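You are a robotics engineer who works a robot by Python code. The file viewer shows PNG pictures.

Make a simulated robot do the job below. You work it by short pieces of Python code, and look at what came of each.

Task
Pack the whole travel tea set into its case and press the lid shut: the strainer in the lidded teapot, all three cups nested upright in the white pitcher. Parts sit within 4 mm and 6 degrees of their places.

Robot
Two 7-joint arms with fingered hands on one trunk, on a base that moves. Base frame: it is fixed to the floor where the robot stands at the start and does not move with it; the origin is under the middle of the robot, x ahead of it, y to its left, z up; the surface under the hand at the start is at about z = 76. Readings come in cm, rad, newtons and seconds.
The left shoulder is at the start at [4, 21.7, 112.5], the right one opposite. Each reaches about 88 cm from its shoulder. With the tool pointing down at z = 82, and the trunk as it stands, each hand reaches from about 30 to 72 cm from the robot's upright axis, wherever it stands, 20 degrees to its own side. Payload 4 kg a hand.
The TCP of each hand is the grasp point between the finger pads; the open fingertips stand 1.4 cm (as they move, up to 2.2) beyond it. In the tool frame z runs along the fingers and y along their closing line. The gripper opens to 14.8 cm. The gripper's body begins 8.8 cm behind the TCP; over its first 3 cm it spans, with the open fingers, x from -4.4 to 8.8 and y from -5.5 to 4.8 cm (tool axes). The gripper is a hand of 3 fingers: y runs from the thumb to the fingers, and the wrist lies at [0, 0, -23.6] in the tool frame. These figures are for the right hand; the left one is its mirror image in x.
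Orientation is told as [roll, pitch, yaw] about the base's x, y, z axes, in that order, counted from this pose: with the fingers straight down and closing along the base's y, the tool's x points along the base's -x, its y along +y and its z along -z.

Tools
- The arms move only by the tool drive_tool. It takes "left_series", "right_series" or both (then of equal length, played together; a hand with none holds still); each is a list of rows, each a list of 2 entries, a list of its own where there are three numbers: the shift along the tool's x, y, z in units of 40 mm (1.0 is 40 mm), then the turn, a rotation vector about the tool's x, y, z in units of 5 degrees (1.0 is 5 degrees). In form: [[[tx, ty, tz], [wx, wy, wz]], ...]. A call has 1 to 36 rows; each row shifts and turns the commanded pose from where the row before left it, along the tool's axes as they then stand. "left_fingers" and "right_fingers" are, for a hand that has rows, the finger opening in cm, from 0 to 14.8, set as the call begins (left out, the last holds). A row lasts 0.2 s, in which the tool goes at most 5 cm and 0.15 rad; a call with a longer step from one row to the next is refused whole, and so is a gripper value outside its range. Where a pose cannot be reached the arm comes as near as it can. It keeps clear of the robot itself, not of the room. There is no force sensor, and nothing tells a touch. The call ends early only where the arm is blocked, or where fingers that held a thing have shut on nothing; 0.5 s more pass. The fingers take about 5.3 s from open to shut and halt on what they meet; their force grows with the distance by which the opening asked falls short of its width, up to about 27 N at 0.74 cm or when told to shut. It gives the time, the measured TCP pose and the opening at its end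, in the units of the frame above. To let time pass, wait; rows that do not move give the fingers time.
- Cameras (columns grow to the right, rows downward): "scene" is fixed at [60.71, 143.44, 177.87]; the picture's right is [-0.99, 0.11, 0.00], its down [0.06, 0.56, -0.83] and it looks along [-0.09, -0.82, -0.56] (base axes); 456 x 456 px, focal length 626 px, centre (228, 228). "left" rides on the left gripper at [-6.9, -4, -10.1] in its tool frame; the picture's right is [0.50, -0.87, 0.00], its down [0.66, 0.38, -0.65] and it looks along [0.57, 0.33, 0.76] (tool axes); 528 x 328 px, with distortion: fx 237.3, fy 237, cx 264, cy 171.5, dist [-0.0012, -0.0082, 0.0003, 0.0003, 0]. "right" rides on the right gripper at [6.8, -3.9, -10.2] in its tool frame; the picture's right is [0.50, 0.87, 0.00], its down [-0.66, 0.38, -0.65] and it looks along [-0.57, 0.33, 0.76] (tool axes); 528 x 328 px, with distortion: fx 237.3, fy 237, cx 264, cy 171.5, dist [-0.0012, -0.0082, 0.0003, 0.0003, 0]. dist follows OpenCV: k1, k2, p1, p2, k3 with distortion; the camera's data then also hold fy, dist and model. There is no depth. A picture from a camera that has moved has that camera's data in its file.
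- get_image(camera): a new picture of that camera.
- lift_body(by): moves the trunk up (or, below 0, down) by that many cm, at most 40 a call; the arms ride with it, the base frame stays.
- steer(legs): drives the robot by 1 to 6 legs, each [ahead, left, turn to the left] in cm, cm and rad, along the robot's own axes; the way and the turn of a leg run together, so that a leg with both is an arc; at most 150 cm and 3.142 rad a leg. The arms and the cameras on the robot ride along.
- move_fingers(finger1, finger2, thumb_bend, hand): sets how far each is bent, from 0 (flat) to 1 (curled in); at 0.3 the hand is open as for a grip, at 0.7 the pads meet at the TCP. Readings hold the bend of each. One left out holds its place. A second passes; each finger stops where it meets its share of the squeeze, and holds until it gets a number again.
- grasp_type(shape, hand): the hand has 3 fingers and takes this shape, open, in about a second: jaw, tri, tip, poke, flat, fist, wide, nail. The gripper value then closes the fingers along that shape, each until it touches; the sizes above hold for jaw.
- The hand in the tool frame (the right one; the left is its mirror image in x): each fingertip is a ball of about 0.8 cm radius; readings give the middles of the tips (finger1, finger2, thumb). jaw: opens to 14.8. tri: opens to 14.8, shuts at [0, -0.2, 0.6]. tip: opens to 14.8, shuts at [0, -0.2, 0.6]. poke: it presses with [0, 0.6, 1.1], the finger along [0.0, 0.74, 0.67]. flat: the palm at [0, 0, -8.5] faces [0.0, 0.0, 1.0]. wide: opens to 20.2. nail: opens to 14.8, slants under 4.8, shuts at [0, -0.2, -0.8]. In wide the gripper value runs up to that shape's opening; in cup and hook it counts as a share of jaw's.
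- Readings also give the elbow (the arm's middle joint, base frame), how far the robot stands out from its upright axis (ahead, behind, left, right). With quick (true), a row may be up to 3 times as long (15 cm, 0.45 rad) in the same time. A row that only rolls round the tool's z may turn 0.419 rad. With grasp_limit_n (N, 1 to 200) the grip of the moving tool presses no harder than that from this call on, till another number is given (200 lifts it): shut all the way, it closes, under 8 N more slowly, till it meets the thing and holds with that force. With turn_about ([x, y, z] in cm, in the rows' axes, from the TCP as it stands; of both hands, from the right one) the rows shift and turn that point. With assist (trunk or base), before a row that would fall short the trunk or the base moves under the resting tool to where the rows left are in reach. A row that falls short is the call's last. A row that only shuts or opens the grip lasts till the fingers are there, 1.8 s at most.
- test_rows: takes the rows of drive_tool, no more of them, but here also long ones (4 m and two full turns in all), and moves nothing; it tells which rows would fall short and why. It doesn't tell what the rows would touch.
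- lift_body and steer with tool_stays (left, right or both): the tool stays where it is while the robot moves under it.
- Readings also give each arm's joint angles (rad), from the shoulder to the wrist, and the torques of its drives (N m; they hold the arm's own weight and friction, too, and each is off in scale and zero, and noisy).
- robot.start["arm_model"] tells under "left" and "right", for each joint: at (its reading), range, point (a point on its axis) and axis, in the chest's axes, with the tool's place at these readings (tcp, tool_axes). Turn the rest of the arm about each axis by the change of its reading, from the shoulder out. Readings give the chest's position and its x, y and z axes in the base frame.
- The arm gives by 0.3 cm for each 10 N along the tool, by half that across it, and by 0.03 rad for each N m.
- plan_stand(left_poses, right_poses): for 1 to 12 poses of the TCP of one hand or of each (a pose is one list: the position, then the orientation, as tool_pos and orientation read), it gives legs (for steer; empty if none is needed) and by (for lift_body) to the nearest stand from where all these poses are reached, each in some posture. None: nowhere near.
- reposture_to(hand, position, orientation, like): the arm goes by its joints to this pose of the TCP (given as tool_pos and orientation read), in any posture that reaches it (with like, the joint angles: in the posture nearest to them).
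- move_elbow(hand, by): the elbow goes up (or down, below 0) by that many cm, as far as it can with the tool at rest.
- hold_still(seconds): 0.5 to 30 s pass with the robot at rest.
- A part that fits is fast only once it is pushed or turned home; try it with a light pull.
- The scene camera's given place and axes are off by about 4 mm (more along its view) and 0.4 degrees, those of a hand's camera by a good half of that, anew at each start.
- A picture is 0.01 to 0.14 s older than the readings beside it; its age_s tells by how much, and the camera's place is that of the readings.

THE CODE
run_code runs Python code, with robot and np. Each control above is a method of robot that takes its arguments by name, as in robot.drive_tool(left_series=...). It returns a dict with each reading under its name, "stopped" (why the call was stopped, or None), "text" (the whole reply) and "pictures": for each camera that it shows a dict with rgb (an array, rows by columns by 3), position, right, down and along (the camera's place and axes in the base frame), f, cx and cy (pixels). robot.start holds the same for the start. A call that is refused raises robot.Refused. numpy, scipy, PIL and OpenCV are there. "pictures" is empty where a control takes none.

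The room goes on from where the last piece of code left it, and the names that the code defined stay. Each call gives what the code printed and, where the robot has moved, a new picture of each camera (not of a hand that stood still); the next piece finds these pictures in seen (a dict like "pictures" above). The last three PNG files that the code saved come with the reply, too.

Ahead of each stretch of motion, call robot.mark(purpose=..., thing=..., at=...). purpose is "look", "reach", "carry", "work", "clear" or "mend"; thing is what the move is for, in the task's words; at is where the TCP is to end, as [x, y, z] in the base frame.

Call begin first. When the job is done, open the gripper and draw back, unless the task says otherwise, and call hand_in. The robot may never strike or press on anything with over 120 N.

Request:
begin()

```text
The code runs in /workdir/runs/start0.
clock: 0.0
left_tool_pos: [44.45, 26.79, 104.05]
left_orientation: [-0.003, 0.003, -0.002]
left_grip_width: 14.76
left_shape: jaw
left_bend: [0.3, 0.3, 0.3]
left_fingertips: [[-7.07, 4.1, 0.6], [7.17, 4.02, 0.6], [0.05, -8.18, 0.62]]
left_joint angles: [1.864, 0.894, -1.466, 1.894, -2.126, 2.299, -1.365]
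left_joint torques: [11.02, -1.87, 6.39, -0.54, 0.04, 0.09, 0.05]
left_elbow: [28.07, 48.21, 120.04]
right_tool_pos: [46.9, -9.58, 104.38]
right_orientation: [-0.003, 0.001, -0.001]
right_grip_width: 14.81
right_shape: jaw
right_bend: [0.3, 0.3, 0.3]
right_fingertips: [[7.18, 4.1, 0.62], [-7.11, 4.12, 0.55], [0.07, -8.18, 0.6]]
right_joint angles: [1.855, 0.459, -1.468, 1.73, -2.047, 2.182, 2.115]
right_joint torques: [17.37, -0.65, 6.86, -1.23, 0.0, 0.07, -0.08]
right_elbow: [36.3, -35.07, 122.13]
trunk travel left (down, up): [-29.6, 21.0]
robot x, y, heading: [-0.25, -0.11, 0.002]
stands out: [55.2, 27.6, 55.3, 41.5]
chest position: [0.49, 0.18, 112.45]
chest axes: [[1.0, 0.0, -0.0045], [0.0, 1.0, -0.0008], [0.0045, 0.0008, 1.0]]
at 0 s; pictures: scene, right, left
```

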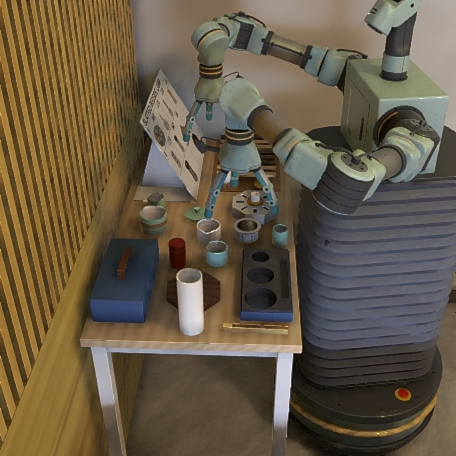

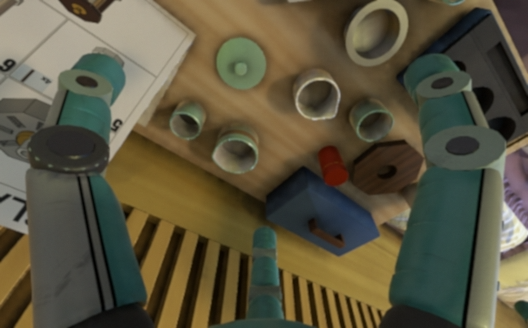

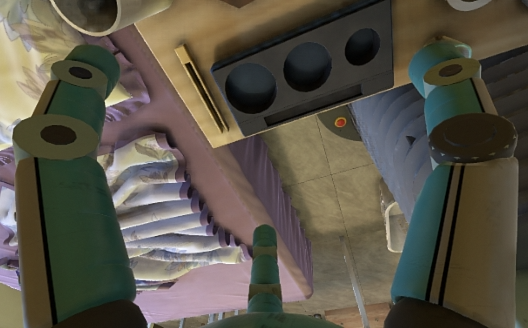

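```python
from PIL import Image
import cv2, os
print(os.getcwd())
S=robot.start
print(S.keys())
for k,v in S['pictures'].items():
    print(k,{a:b for a,b in v.items() if a!='rgb'})
def up(img,box,s,name):
    im=Image.fromarray(img).crop(box); im=im.resize((im.width*s,im.height*s),Image.LANCZOS); im.save(name)
P=S['pictures']
up(P['scene']['rgb'],(70,130,320,360),5,'a.png')
up(P['right']['rgb'],(0,0,528,328),3,'b.png')
up(P['left']['rgb'],(0,0,528,328),3,'c.png')
print(S['arm_model'])
```

```text
/workdir/runs/start0
dict_keys(['stopped', 'text', 'clock', 'left_tool_pos', 'left_orientation', 'left_grip_width', 'left_shape', 'left_bend', 'left_fingertips', 'left_joint angles', 'left_joint torques', 'left_elbow', 'right_tool_pos', 'right_orientation', 'right_grip_width', 'right_shape', 'right_bend', 'right_fingertips', 'right_joint angles', 'right_joint torques', 'right_elbow', 'trunk travel left (down, up)', 'robot x, y, heading', 'stands out', 'chest position', 'chest axes', 'pictures', 'arm_model'])
scene {'position': array([ 60.71, 143.44, 177.87]), 'right': array([-0.9941,  0.1087,  0.    ]), 'down': array([ 0.0611,  0.5593, -0.8267]), 'along': array([-0.0898, -0.8218, -0.5626]), 'f': 626.4, 'cx': 228.0, 'cy': 228.0, 'age_s': 0.018}
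right {'position': array([ 40.16, -13.4 , 114.78]), 'right': array([-0.499 ,  0.8666, -0.0012]), 'down': array([0.6557, 0.3784, 0.6534]), 'along': array([ 0.5667,  0.3253, -0.757 ]), 'f': 237.3, 'cx': 264.0, 'cy': 171.5, 'fy': 237.0, 'dist': array([-0.0012, -0.0082,  0.0003,  0.0003,  0.    ]), 'model': 'radial', 'age_s': 0.027}
left {'position': array([ 51.32,  22.8 , 114.2 ]), 'right': array([-4.995e-01, -8.663e-01, -3.000e-04]), 'down': array([-0.6558,  0.3779,  0.6535]), 'along': array([-0.566 ,  0.3266, -0.7569]), 'f': 237.3, 'cx': 264.0, 'cy': 171.5, 'fy': 237.0, 'dist': array([-0.0012, -0.0082,  0.0003,  0.0003,  0.    ]), 'model': 'radial', 'age_s': 0.029}
{'left': {'at': [1.86488, 0.89413, -1.46625, 1.89298, -2.12529, 2.29808, -1.36467], 'range': [[-1.15192, 2.96706], [-0.40143, 2.56563], [-2.56563, 2.56563], [0.03491, 2.51327], [-2.86234, 2.86234], [-2.86234, 2.86234], [-3.00197, 3.00197]], 'point': [[3.49, 14.55, 0.11], [3.49, 21.57, 0.12], [10.05, 30.11, 2.14], [27.48, 48.16, 7.85], [34.17, 42.35, 10.93], [43.32, 26.52, 15.68], [43.36, 26.52, 10.18]], 'axis': [[0.0, -1.0, -0.0008], [-0.2941, -0.0008, 0.9558], [-0.5985, -0.7795, -0.1848], [0.3702, -0.0646, -0.9267], [-0.4843, 0.8379, -0.2519], [0.1726, 0.8476, 0.5018], [-0.0078, -0.0003, 1.0]], 'slides': [False, False, False, False, False, False, False], 'tcp': [43.51, 26.53, -7.88], 'tool_axes': [[-1.0, -0.0008, -0.0078], [-0.0008, 1.0, 0.0003], [0.0078, 0.0003, -1.0]]}, 'right': {'at': [1.85494, 0.45937, -1.46747, 1.72892, -2.04762, 2.18096, 2.11516], 'range': [[-1.15192, 2.96706], [-0.40143, 2.56563], [-2.56563, 2.56563], [0.03491, 2.51327], [-2.86234, 2.86234], [-2.86234, 2.86234], [-3.00197, 3.00197]], 'point': [[3.49, -14.73, 0.09], [3.49, -21.74, 0.08], [12.9, -26.6, 2.87], [36.05, -35.27, 10.06], [41.04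, -27.72, 12.55], [45.83, -9.77, 15.99], [45.87, -9.77, 10.49]], 'axis': [[0.0, -1.0, -0.0008], [0.2847, 0.0008, -0.9586], [0.8592, -0.4436, 0.2548], [-0.327, -0.0933, 0.9404], [0.2532, 0.9501, 0.1823], [-0.4438, 0.7413, -0.5035], [0.0084, 0.0006, -1.0]], 'slides': [False, False, False, False, False, False, False], 'tcp': [46.02, -9.76, -7.58], 'tool_axes': [[-1.0, 0.0005, -0.0084], [0.0005, 1.0, 0.0006], [0.0084, 0.0006, -1.0]]}}
at 0 s; pictures: a.png, b.png, c.png
```

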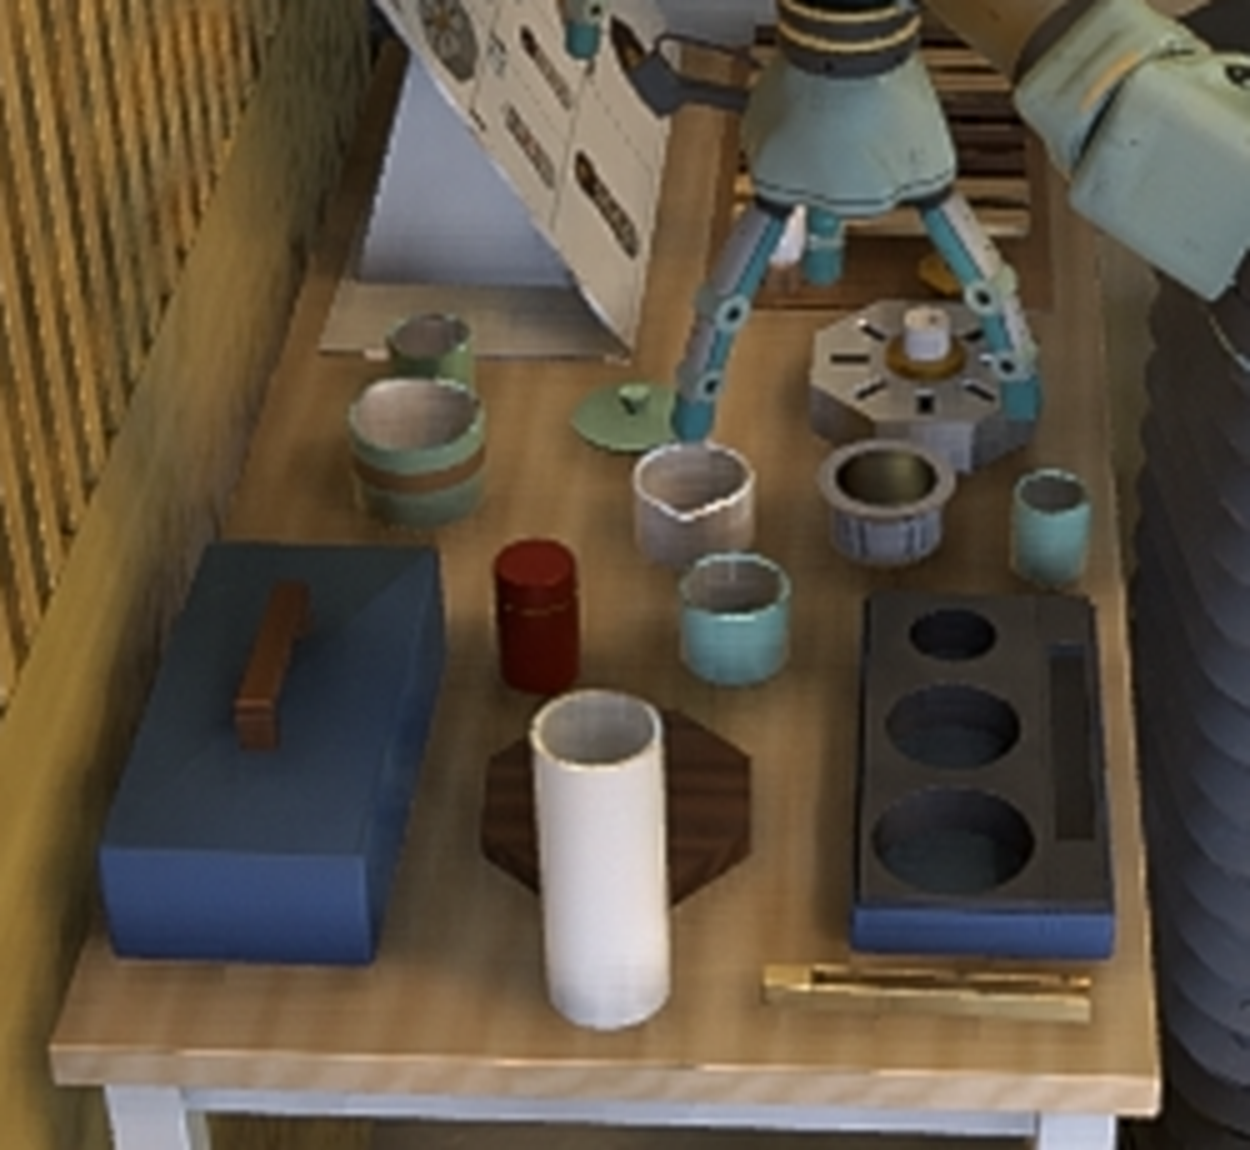

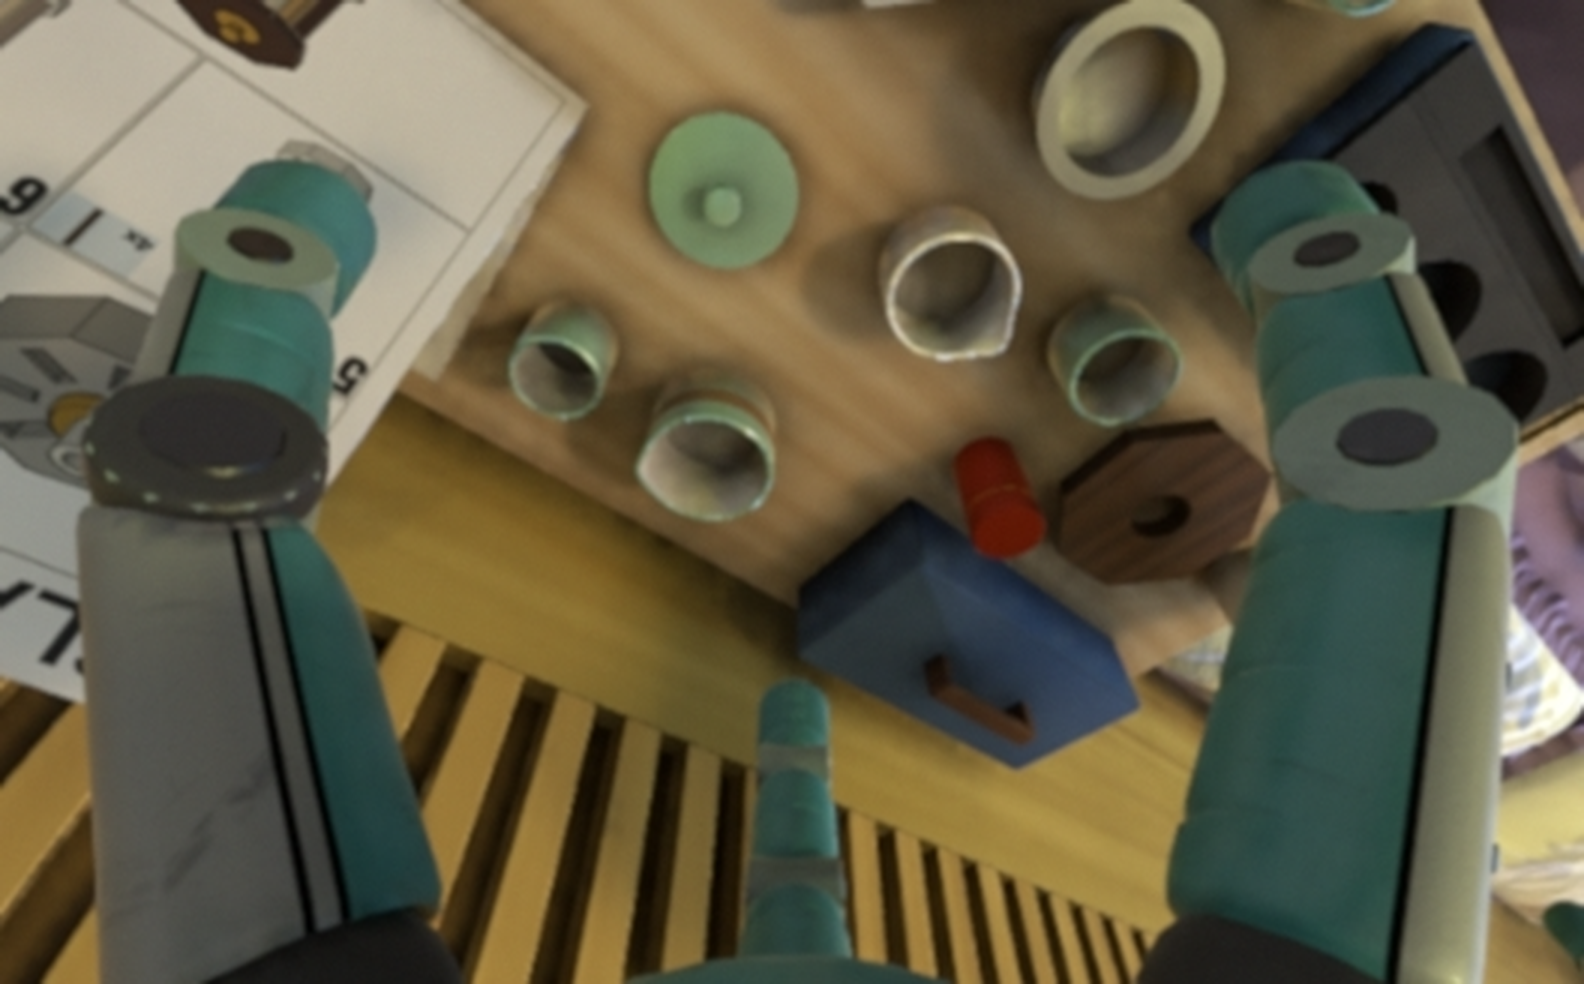

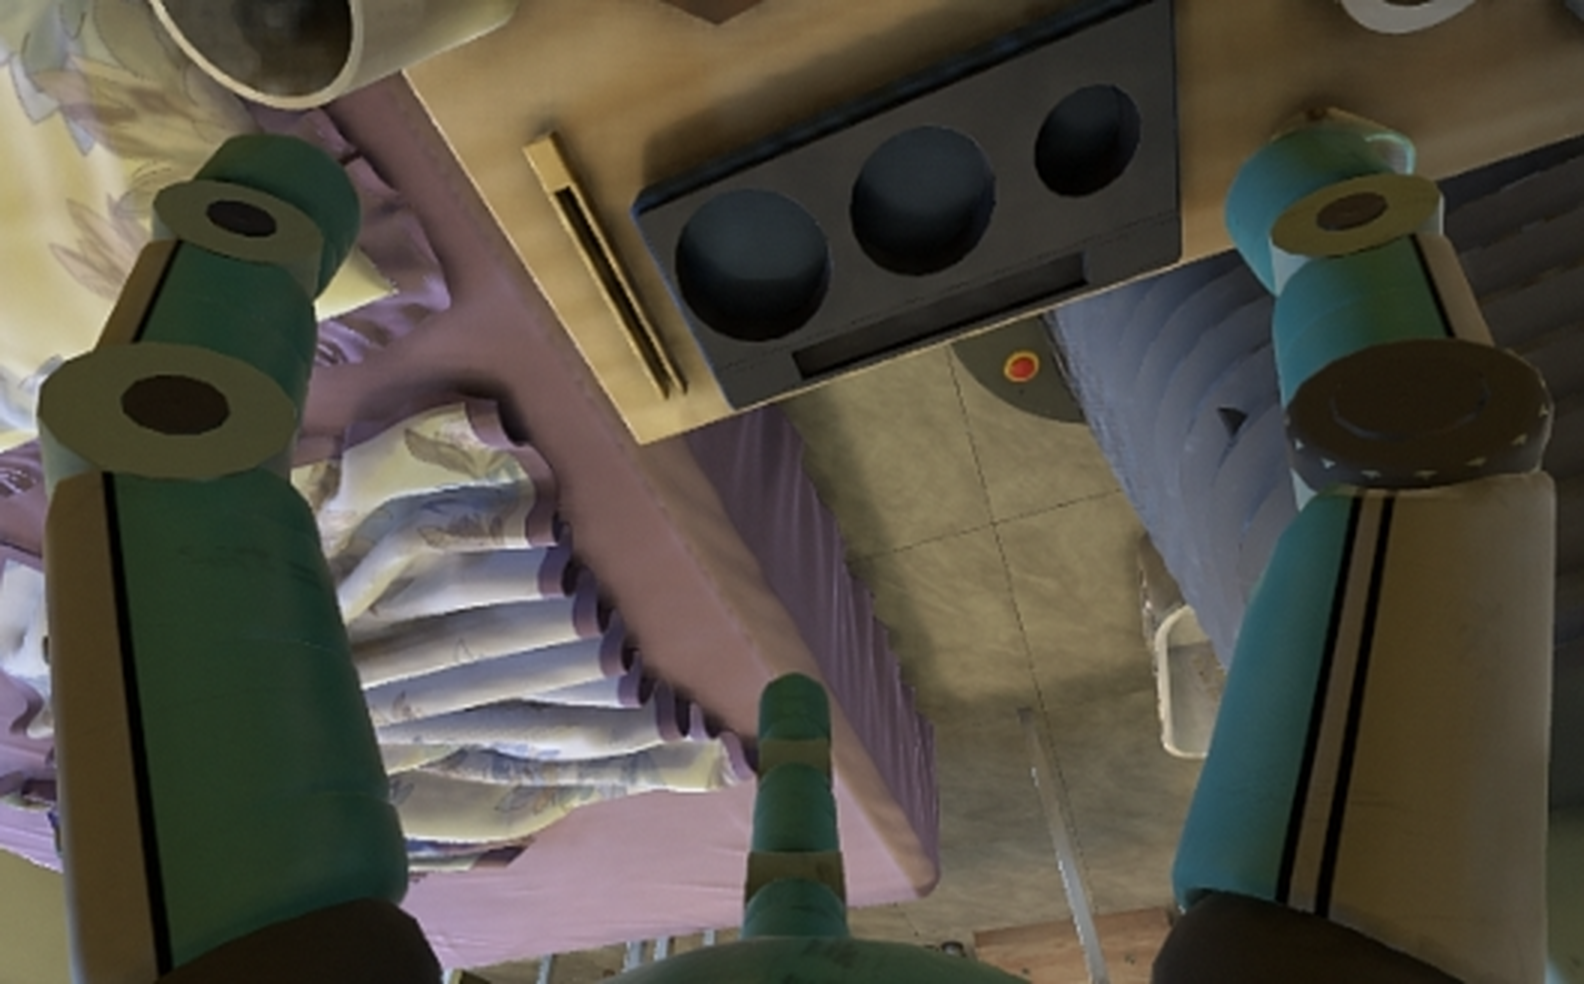

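```python
from scipy.spatial.transform import Rotation as Rot
from scipy.optimize import least_squares
from PIL import ImageDraw
def proj(c,X):
    X=np.atleast_2d(np.array(X,float))-c['position']
    x=X@c['right']/(X@c['along']); y=X@c['down']/(X@c['along'])
    if 'dist' in c:
        k1,k2,p1,p2,k3=c['dist']; r2=x*x+y*y; f=1+k1*r2+k2*r2*r2
        x,y=x*f+2*p1*x*y+p2*(r2+2*x*x), y*f+p1*(r2+2*y*y)+2*p2*x*y
    return np.stack([c['cx']+c['f']*x,c['cy']+c.get('fy',c['f'])*y],1)
def ray(c,u,v):
    x=(u-c['cx'])/c['f']; y=(v-c['cy'])/c.get('fy',c['f'])
    if 'dist' in c:
        k1,k2,p1,p2,k3=c['dist']; x0,y0=x,y
        for i in range(10):
            r2=x*x+y*y; f=1+k1*r2+k2*r2*r2
            x,y=(x0-(2*p1*x*y+p2*(r2+2*x*x)))/f,(y0-(p1*(r2+2*y*y)+2*p2*x*y))/f
    d=c['along']+x*c['right']+y*c['down']; return d/np.linalg.norm(d)
def onz(c,u,v,z):
    d=ray(c,u,v); return c['position']+d*(z-c['position'][2])/d[2]
def tri(obs):
    A=np.zeros((3,3));b=np.zeros(3)
    for c,u,v in obs:
        d=ray(c,u,v);M=np.eye(3)-np.outer(d,d);A+=M;b+=M@c['position']
    X=np.linalg.solve(A,b)
    return X,[np.round(proj(c,X)[0]-[u,v],2) for c,u,v in obs]
def getc(name):
    r=robot.get_image(camera=name); return r['pictures'][name]
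def avg(name,n=8):
    cs=[getc(name) for i in range(n)]
    c=dict(cs[-1]); st=np.stack([x['rgb'].astype(float) for x in cs]); c['rgb']=st.mean(0); c['sd']=st.std(0).mean(); return c
def view(c,box,s,name,curves=[],gain=1.0,gam=1.0,grid=True):
    a=np.clip(255*(np.clip(np.asarray(c['rgb'],float)*gain,0,255)/255)**gam,0,255).astype(np.float32)
    x0,y0,x1,y1=box
    a=cv2.resize(a[y0:y1,x0:x1],None,fx=s,fy=s,interpolation=cv2.INTER_CUBIC)
    im=Image.fromarray(np.clip(a,0,255).astype(np.uint8)); d=ImageDraw.Draw(im)
    if grid:
        st=10 if s>=6 else 20
        for u in range((x0//st+1)*st,x1,st):
            d.line([((u-x0)*s,0),((u-x0)*s,8)],fill='yellow'); d.text(((u-x0)*s+2,8),str(u),fill='yellow')
        for v in range((y0//st+1)*st,y1,st):
            d.line([(0,(v-y0)*s),(8,(v-y0)*s)],fill='yellow'); d.text((10,(v-y0)*s-4),str(v),fill='yellow')
    for cv_ in curves:
        col='red'
        if isinstance(cv_,tuple): cv_,col=cv_
        p=(proj(c,cv_)-[x0,y0])*s
        if len(p)==1: d.ellipse([p[0,0]-2,p[0,1]-2,p[0,0]+2,p[0,1]+2],fill=col)
        else: d.line([tuple(q) for q in p],fill=col,width=1)
    im.save(name); return im
def circ(x,y,z,r,n=60):
    t=np.linspace(0,2*np.pi,n); return np.stack([x+r*np.cos(t),y+r*np.sin(t),z+0*t],1)
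C0={k:avg(k) for k in ['scene','left','right']}
for k in C0: print(k,C0[k]['sd'],C0[k]['position'])
view(C0['scene'],(130,180,230,280),12,'a.png',gam=0.8)
view(C0['scene'],(200,200,310,345),10,'b.png',gam=0.7)
view(C0['right'],(155,0,420,200),6,'c.png',gam=0.8)
```

```text
scene 0.6908174120447245 [ 60.71 143.44 177.87]
left 4.669470468701677 [ 51.32  22.8  114.2 ]
right 3.818768086464416 [ 40.16 -13.4  114.78]
at 0 s; pictures: a.png, b.png, c.png
```

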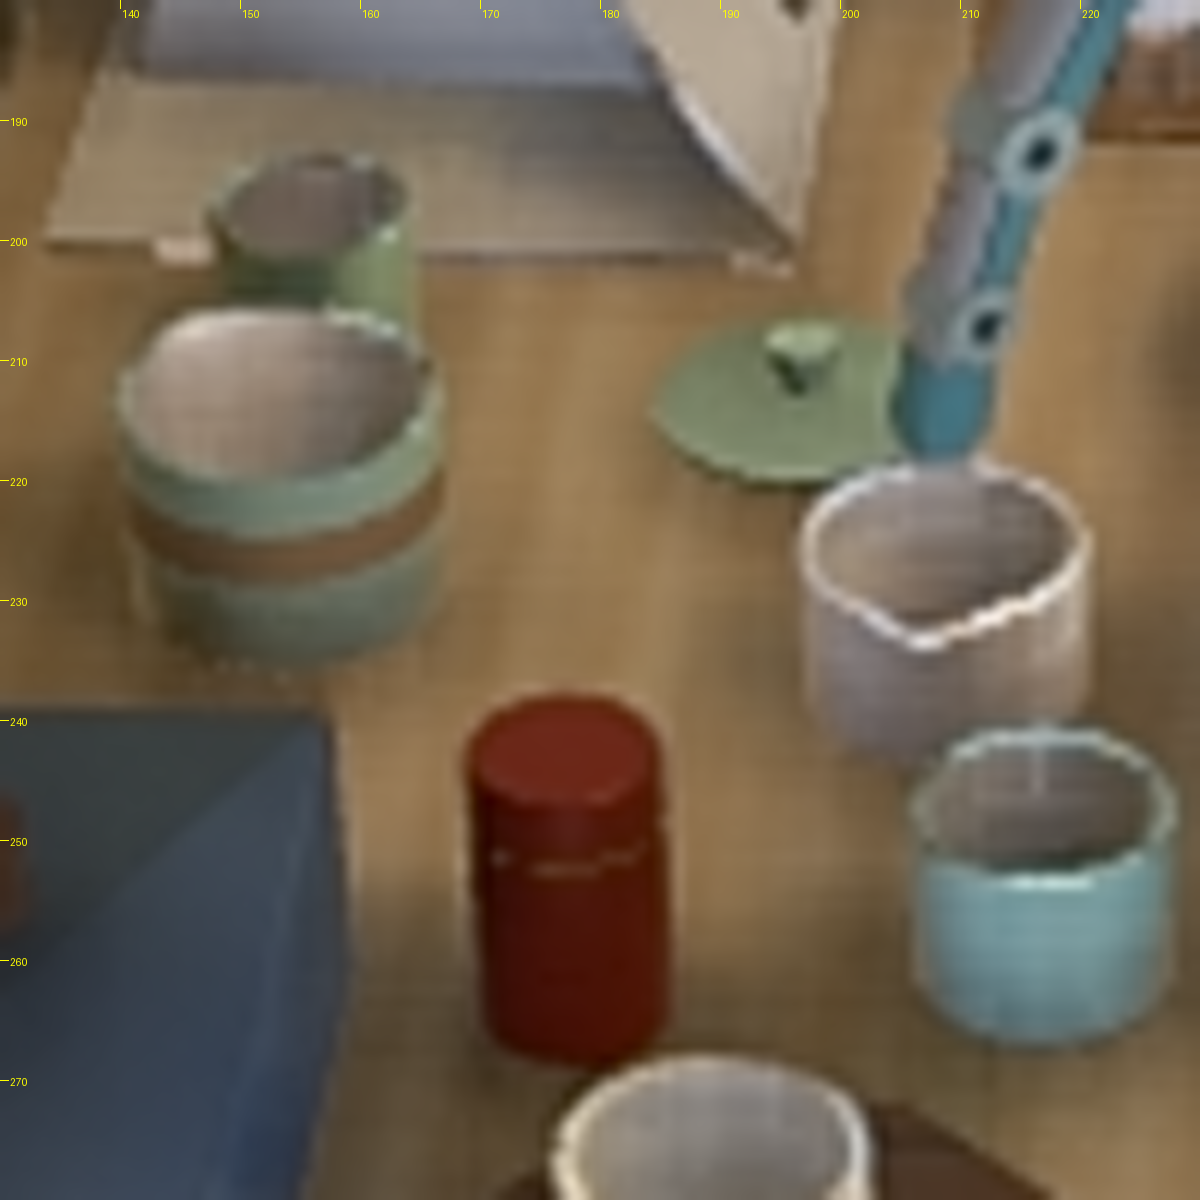

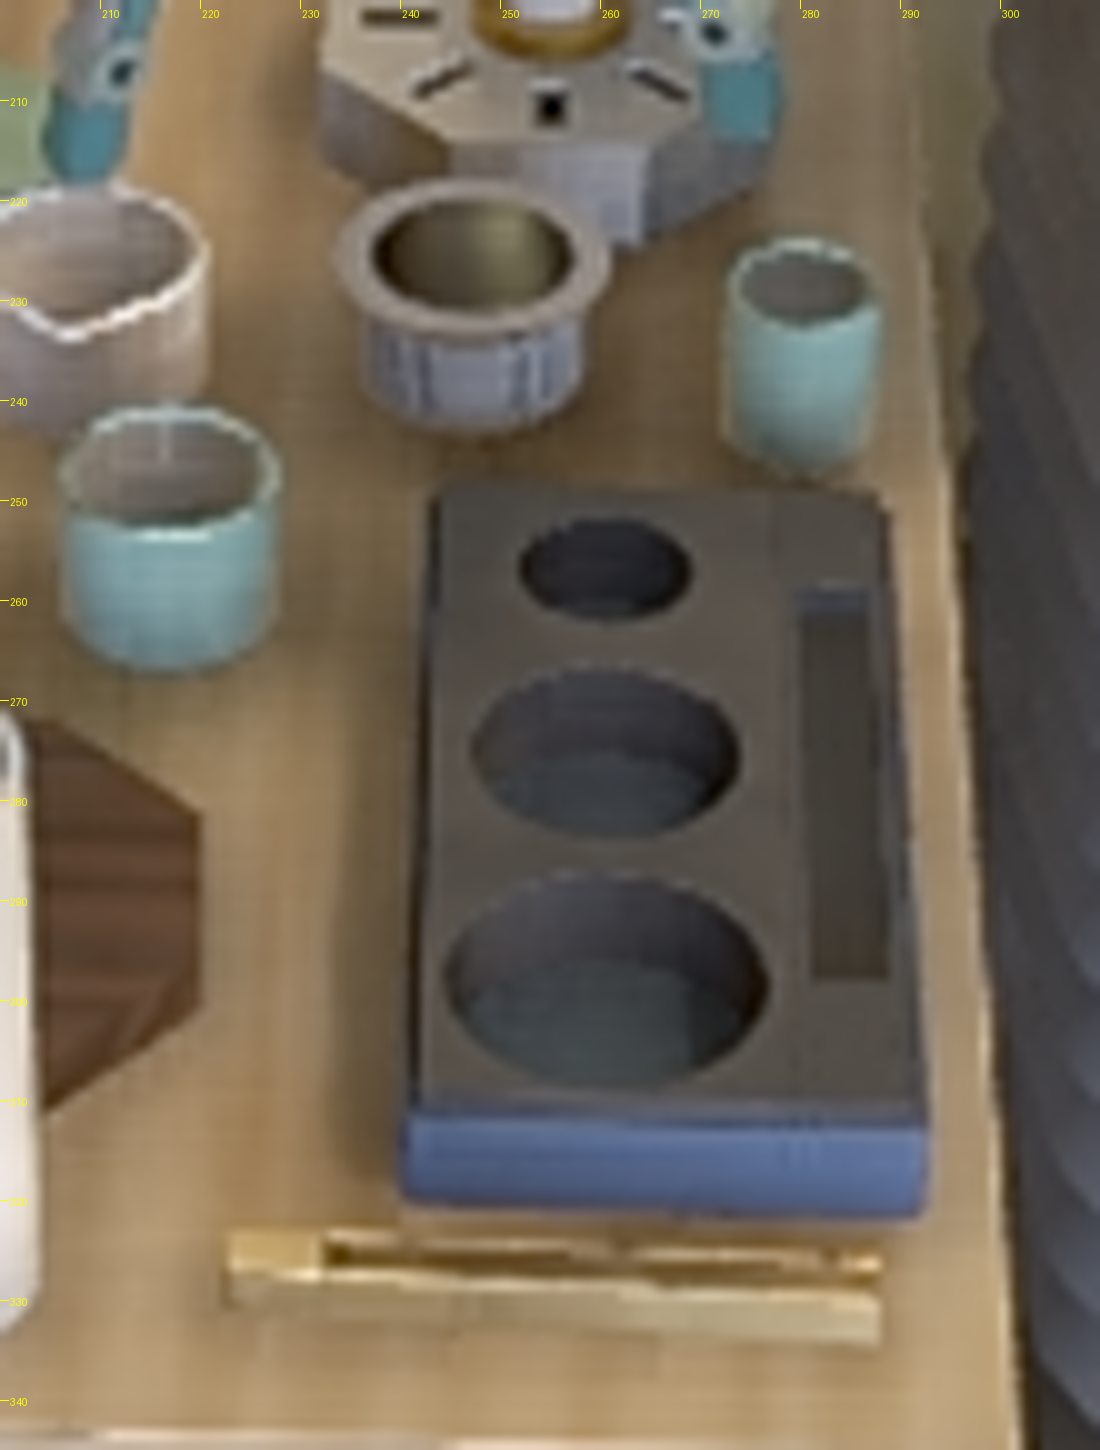

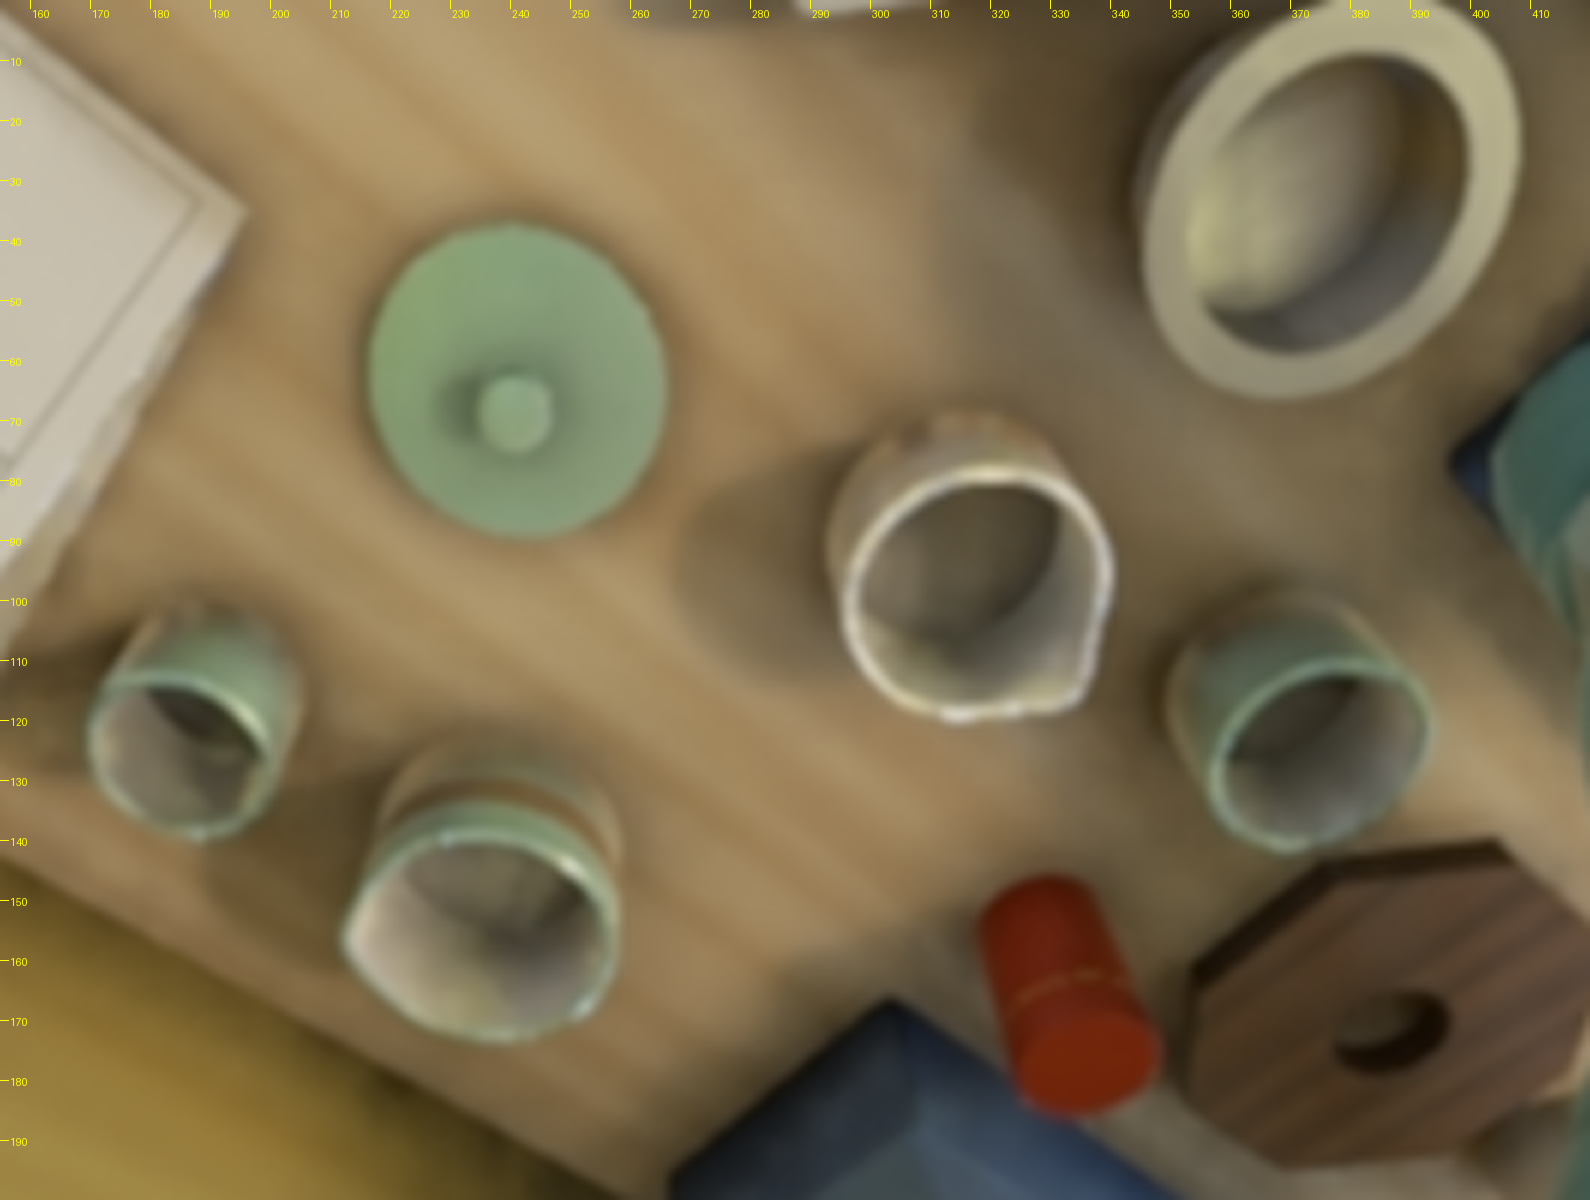

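```python
sc,rc,lc=C0['scene'],C0['right'],C0['left']
for n,a,b in [('teapot',(153.3,213.2),(236.2,156)),('cupA',(155.8,197.3),(185.5,125.5)),('pitcher',(208.8,225.4),(317.8,98.8)),('cupL',(217,247.3),(375.3,125.8)),('caddy',(176.9,242.5),(336.2,177)),('knob',(196.8,208.3),(241.2,68.8)),('lid',(196.7,213.4),(241.2,64.3)),('strainer',(247.3,225.7),(377,34))]:
    print(n,*tri([(sc,*a),(rc,*b)]))
for n,a,b in [('p1',(260.7,298),(251,88)),('p2',(260.6,275.3),(307.7,67)),('p3',(260.6,257),(362.3,47))]:
    print(n,*tri([(sc,*a),(lc,*b)]))
view(lc,(160,0,420,160),6,'a.png',gam=0.6)
view(sc,(75,230,215,360),9,'b.png',gam=0.7)
view(rc,(250,130,440,270),8,'c.png',gam=0.7)
```

```text
teapot [64.90050674 -5.38059766 82.02852163] [array([2.24, 1.45]), array([-2.88,  3.24])]
cupA [ 64.06735634 -15.01210143  81.25502554] [array([2.3 , 1.65]), array([-3.54,  3.83])]
pitcher [49.72929337  0.73394495 81.21628778] [array([2.52, 0.49]), array([-3.48,  3.78])]
cupL [48.5545198  11.40131742 81.4485662 ] [array([2.33, 0.27]), array([-3.2 ,  2.84])]
caddy [58.90629356 11.61309307 83.73914113] [array([2.46, 0.93]), array([-2.79,  2.78])]
knob [ 52.21631268 -10.92839794  79.46956371] [array([2.66, 0.84]), array([-3.62,  4.65])]
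lid [ 52.25620571 -11.08143774  77.60203433] [array([2.75, 0.83]), array([-3.59,  4.67])]
strainer [39.23076486  1.78958632 81.28519866] [array([ 2.3 , -0.21]), array([-4.34,  4.61])]
p1 [40.66684558 31.09405391 80.20624482] [array([-0.29,  0.08]), array([0.25, 0.39])]
p2 [39.38885815 22.80379954 80.43185124] [array([-0.12,  0.03]), array([0.09, 0.15])]
p3 [38.3130743  15.75539589 80.77588054] [array([-0.09,  0.02]), array([0.07, 0.11])]
at 0 s; pictures: a.png, b.png, c.png
```

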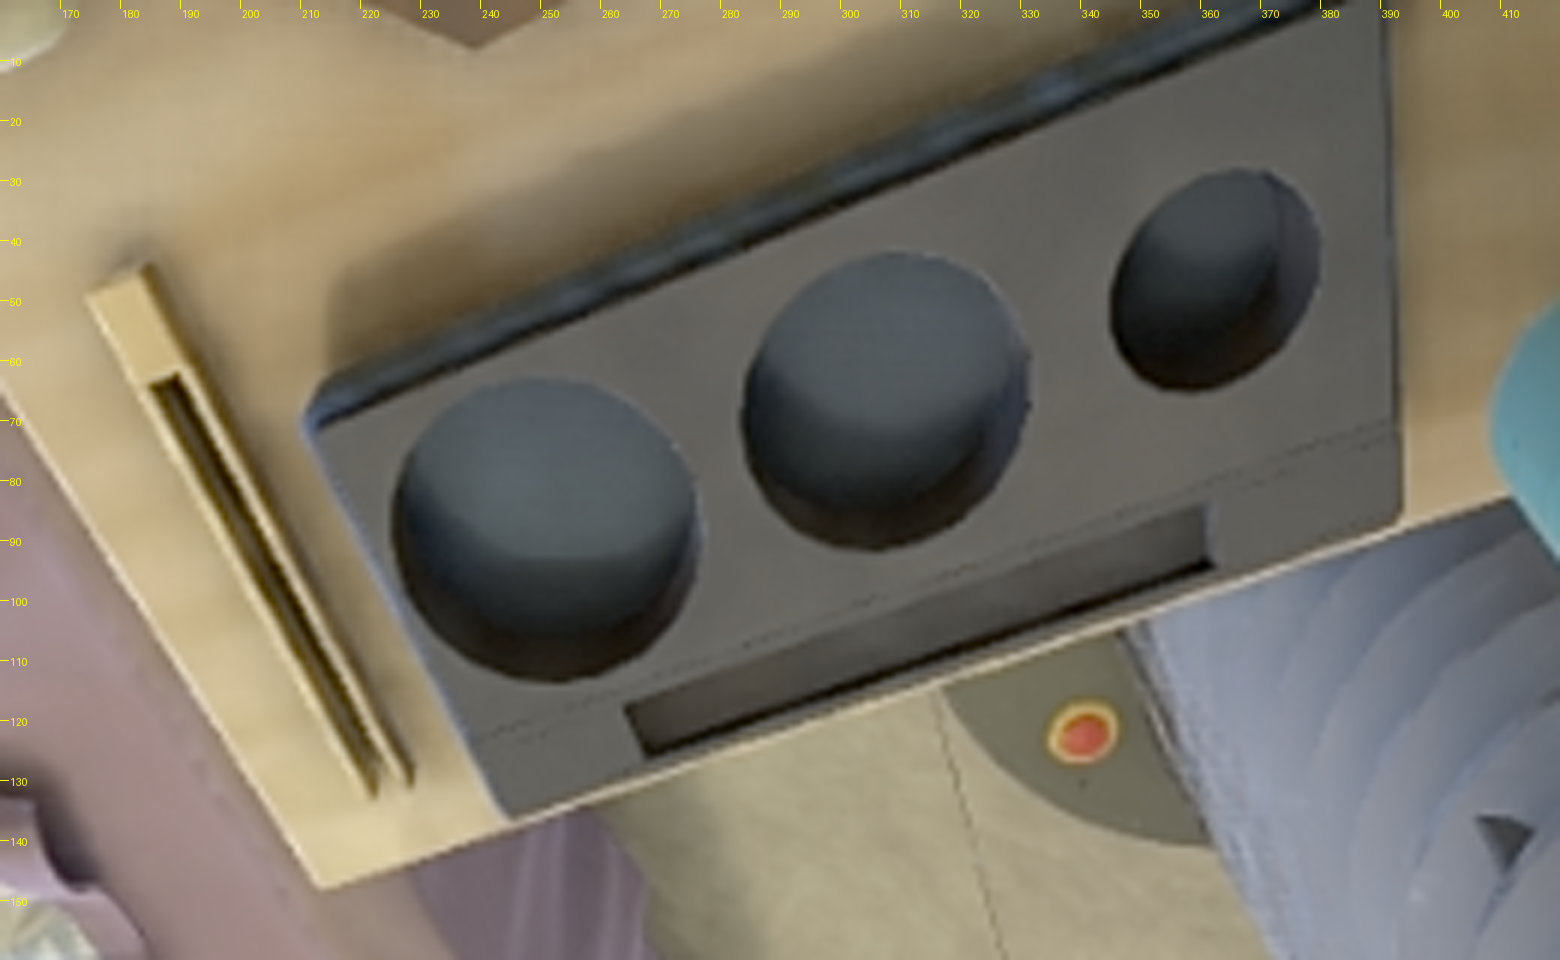

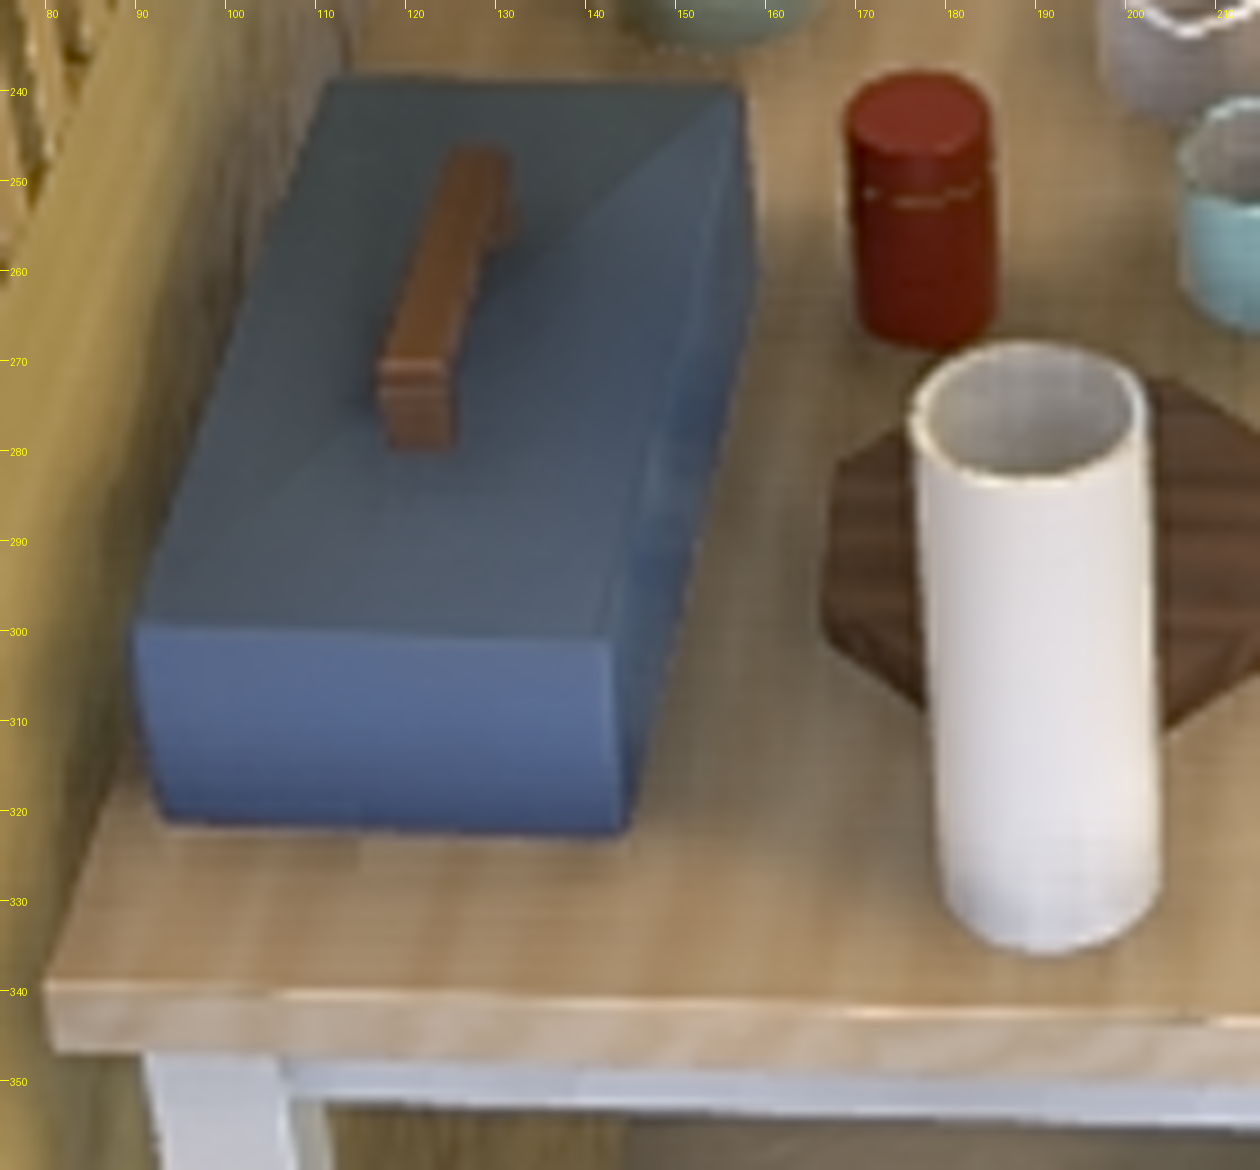

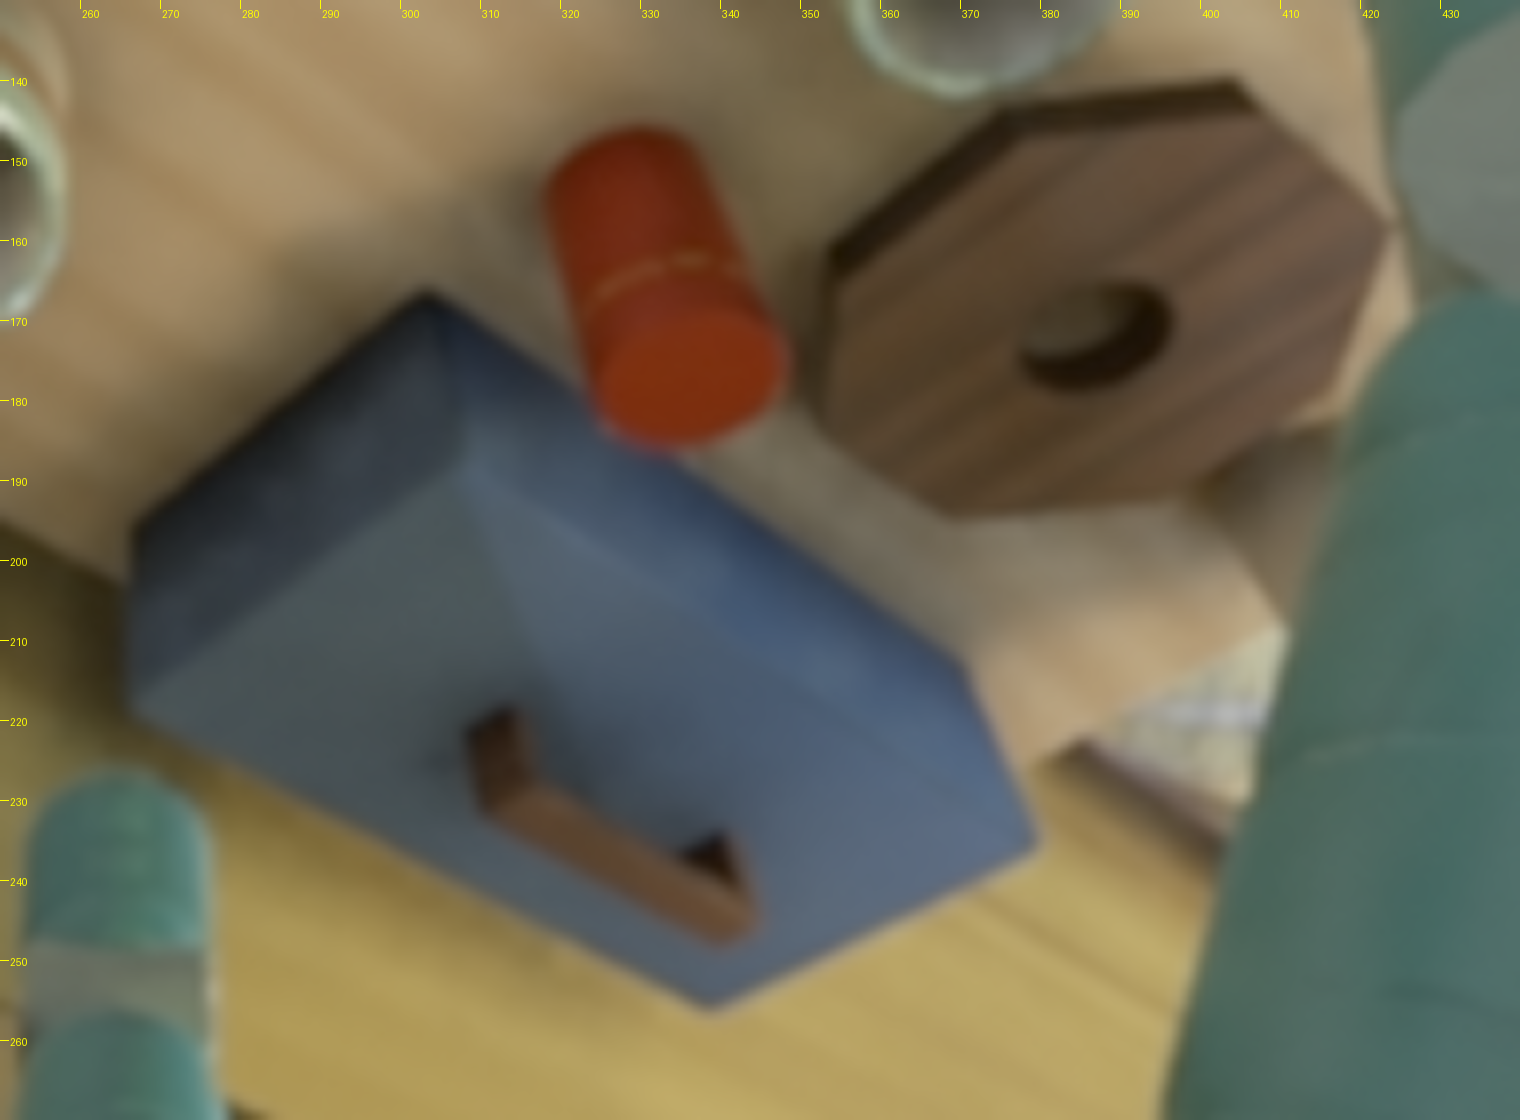

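```python
R0=np.diag([-1.,1,-1])
def Rof(o): return Rot.from_euler('xyz',o).as_matrix()@R0
def oof(R): return Rot.from_matrix(R@R0.T).as_euler('xyz')
def pose(r,h): return np.array(r[h+'_tool_pos'],float),Rof(r[h+'_orientation'])
def tips(r,h):
    p,R=pose(r,h); return p+np.array(r[h+'_fingertips'])@R.T
def ball(c,X,r=0.8):
    d=X-c['position'];d/=np.linalg.norm(d);a=np.cross(d,[0.3,0.1,1]);a/=np.linalg.norm(a);b=np.cross(d,a)
    t=np.linspace(0,2*np.pi,40)[:,None];return X+r*(np.cos(t)*a+np.sin(t)*b)
g=robot.get_image(camera='left'); print({k:v for k,v in g.items() if k!='pictures'})
for h in ['left','right']:
    p,R=pose(S,h);c=C0[h]
    print(h,R.T@(c['position']-p),R.T@c['right'],R.T@c['down'],R.T@c['along'])
view(sc,(170,95,300,230),9,'a.png',[ball(sc,X) for h in ['left','right'] for X in tips(S,h)],gam=0.8)
view(lc,(0,0,528,328),3,'b.png',[ball(lc,X) for X in tips(S,'left')],gam=0.7)
view(rc,(0,0,528,328),3,'c.png',[ball(rc,X) for h in ['left','right'] for X in tips(S,h)],gam=0.7)
```

```text
{'stopped': None, 'text': 'taken', 'taken': ''}
left [ -6.84748535  -4.00674585 -10.15861369] [ 0.49776326 -0.86728798  0.00439518] [ 0.65851203  0.37463137 -0.65265423] [0.56437882 0.32774167 0.75761673]
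right [  6.74657326  -3.8579006  -10.38173166] [ 0.4998649   0.86610177 -0.00089844] [-0.65466754  0.37709164 -0.65518922] [-0.56713113  0.32813437  0.75545225]
at 0 s; pictures: a.png, b.png, c.png
```

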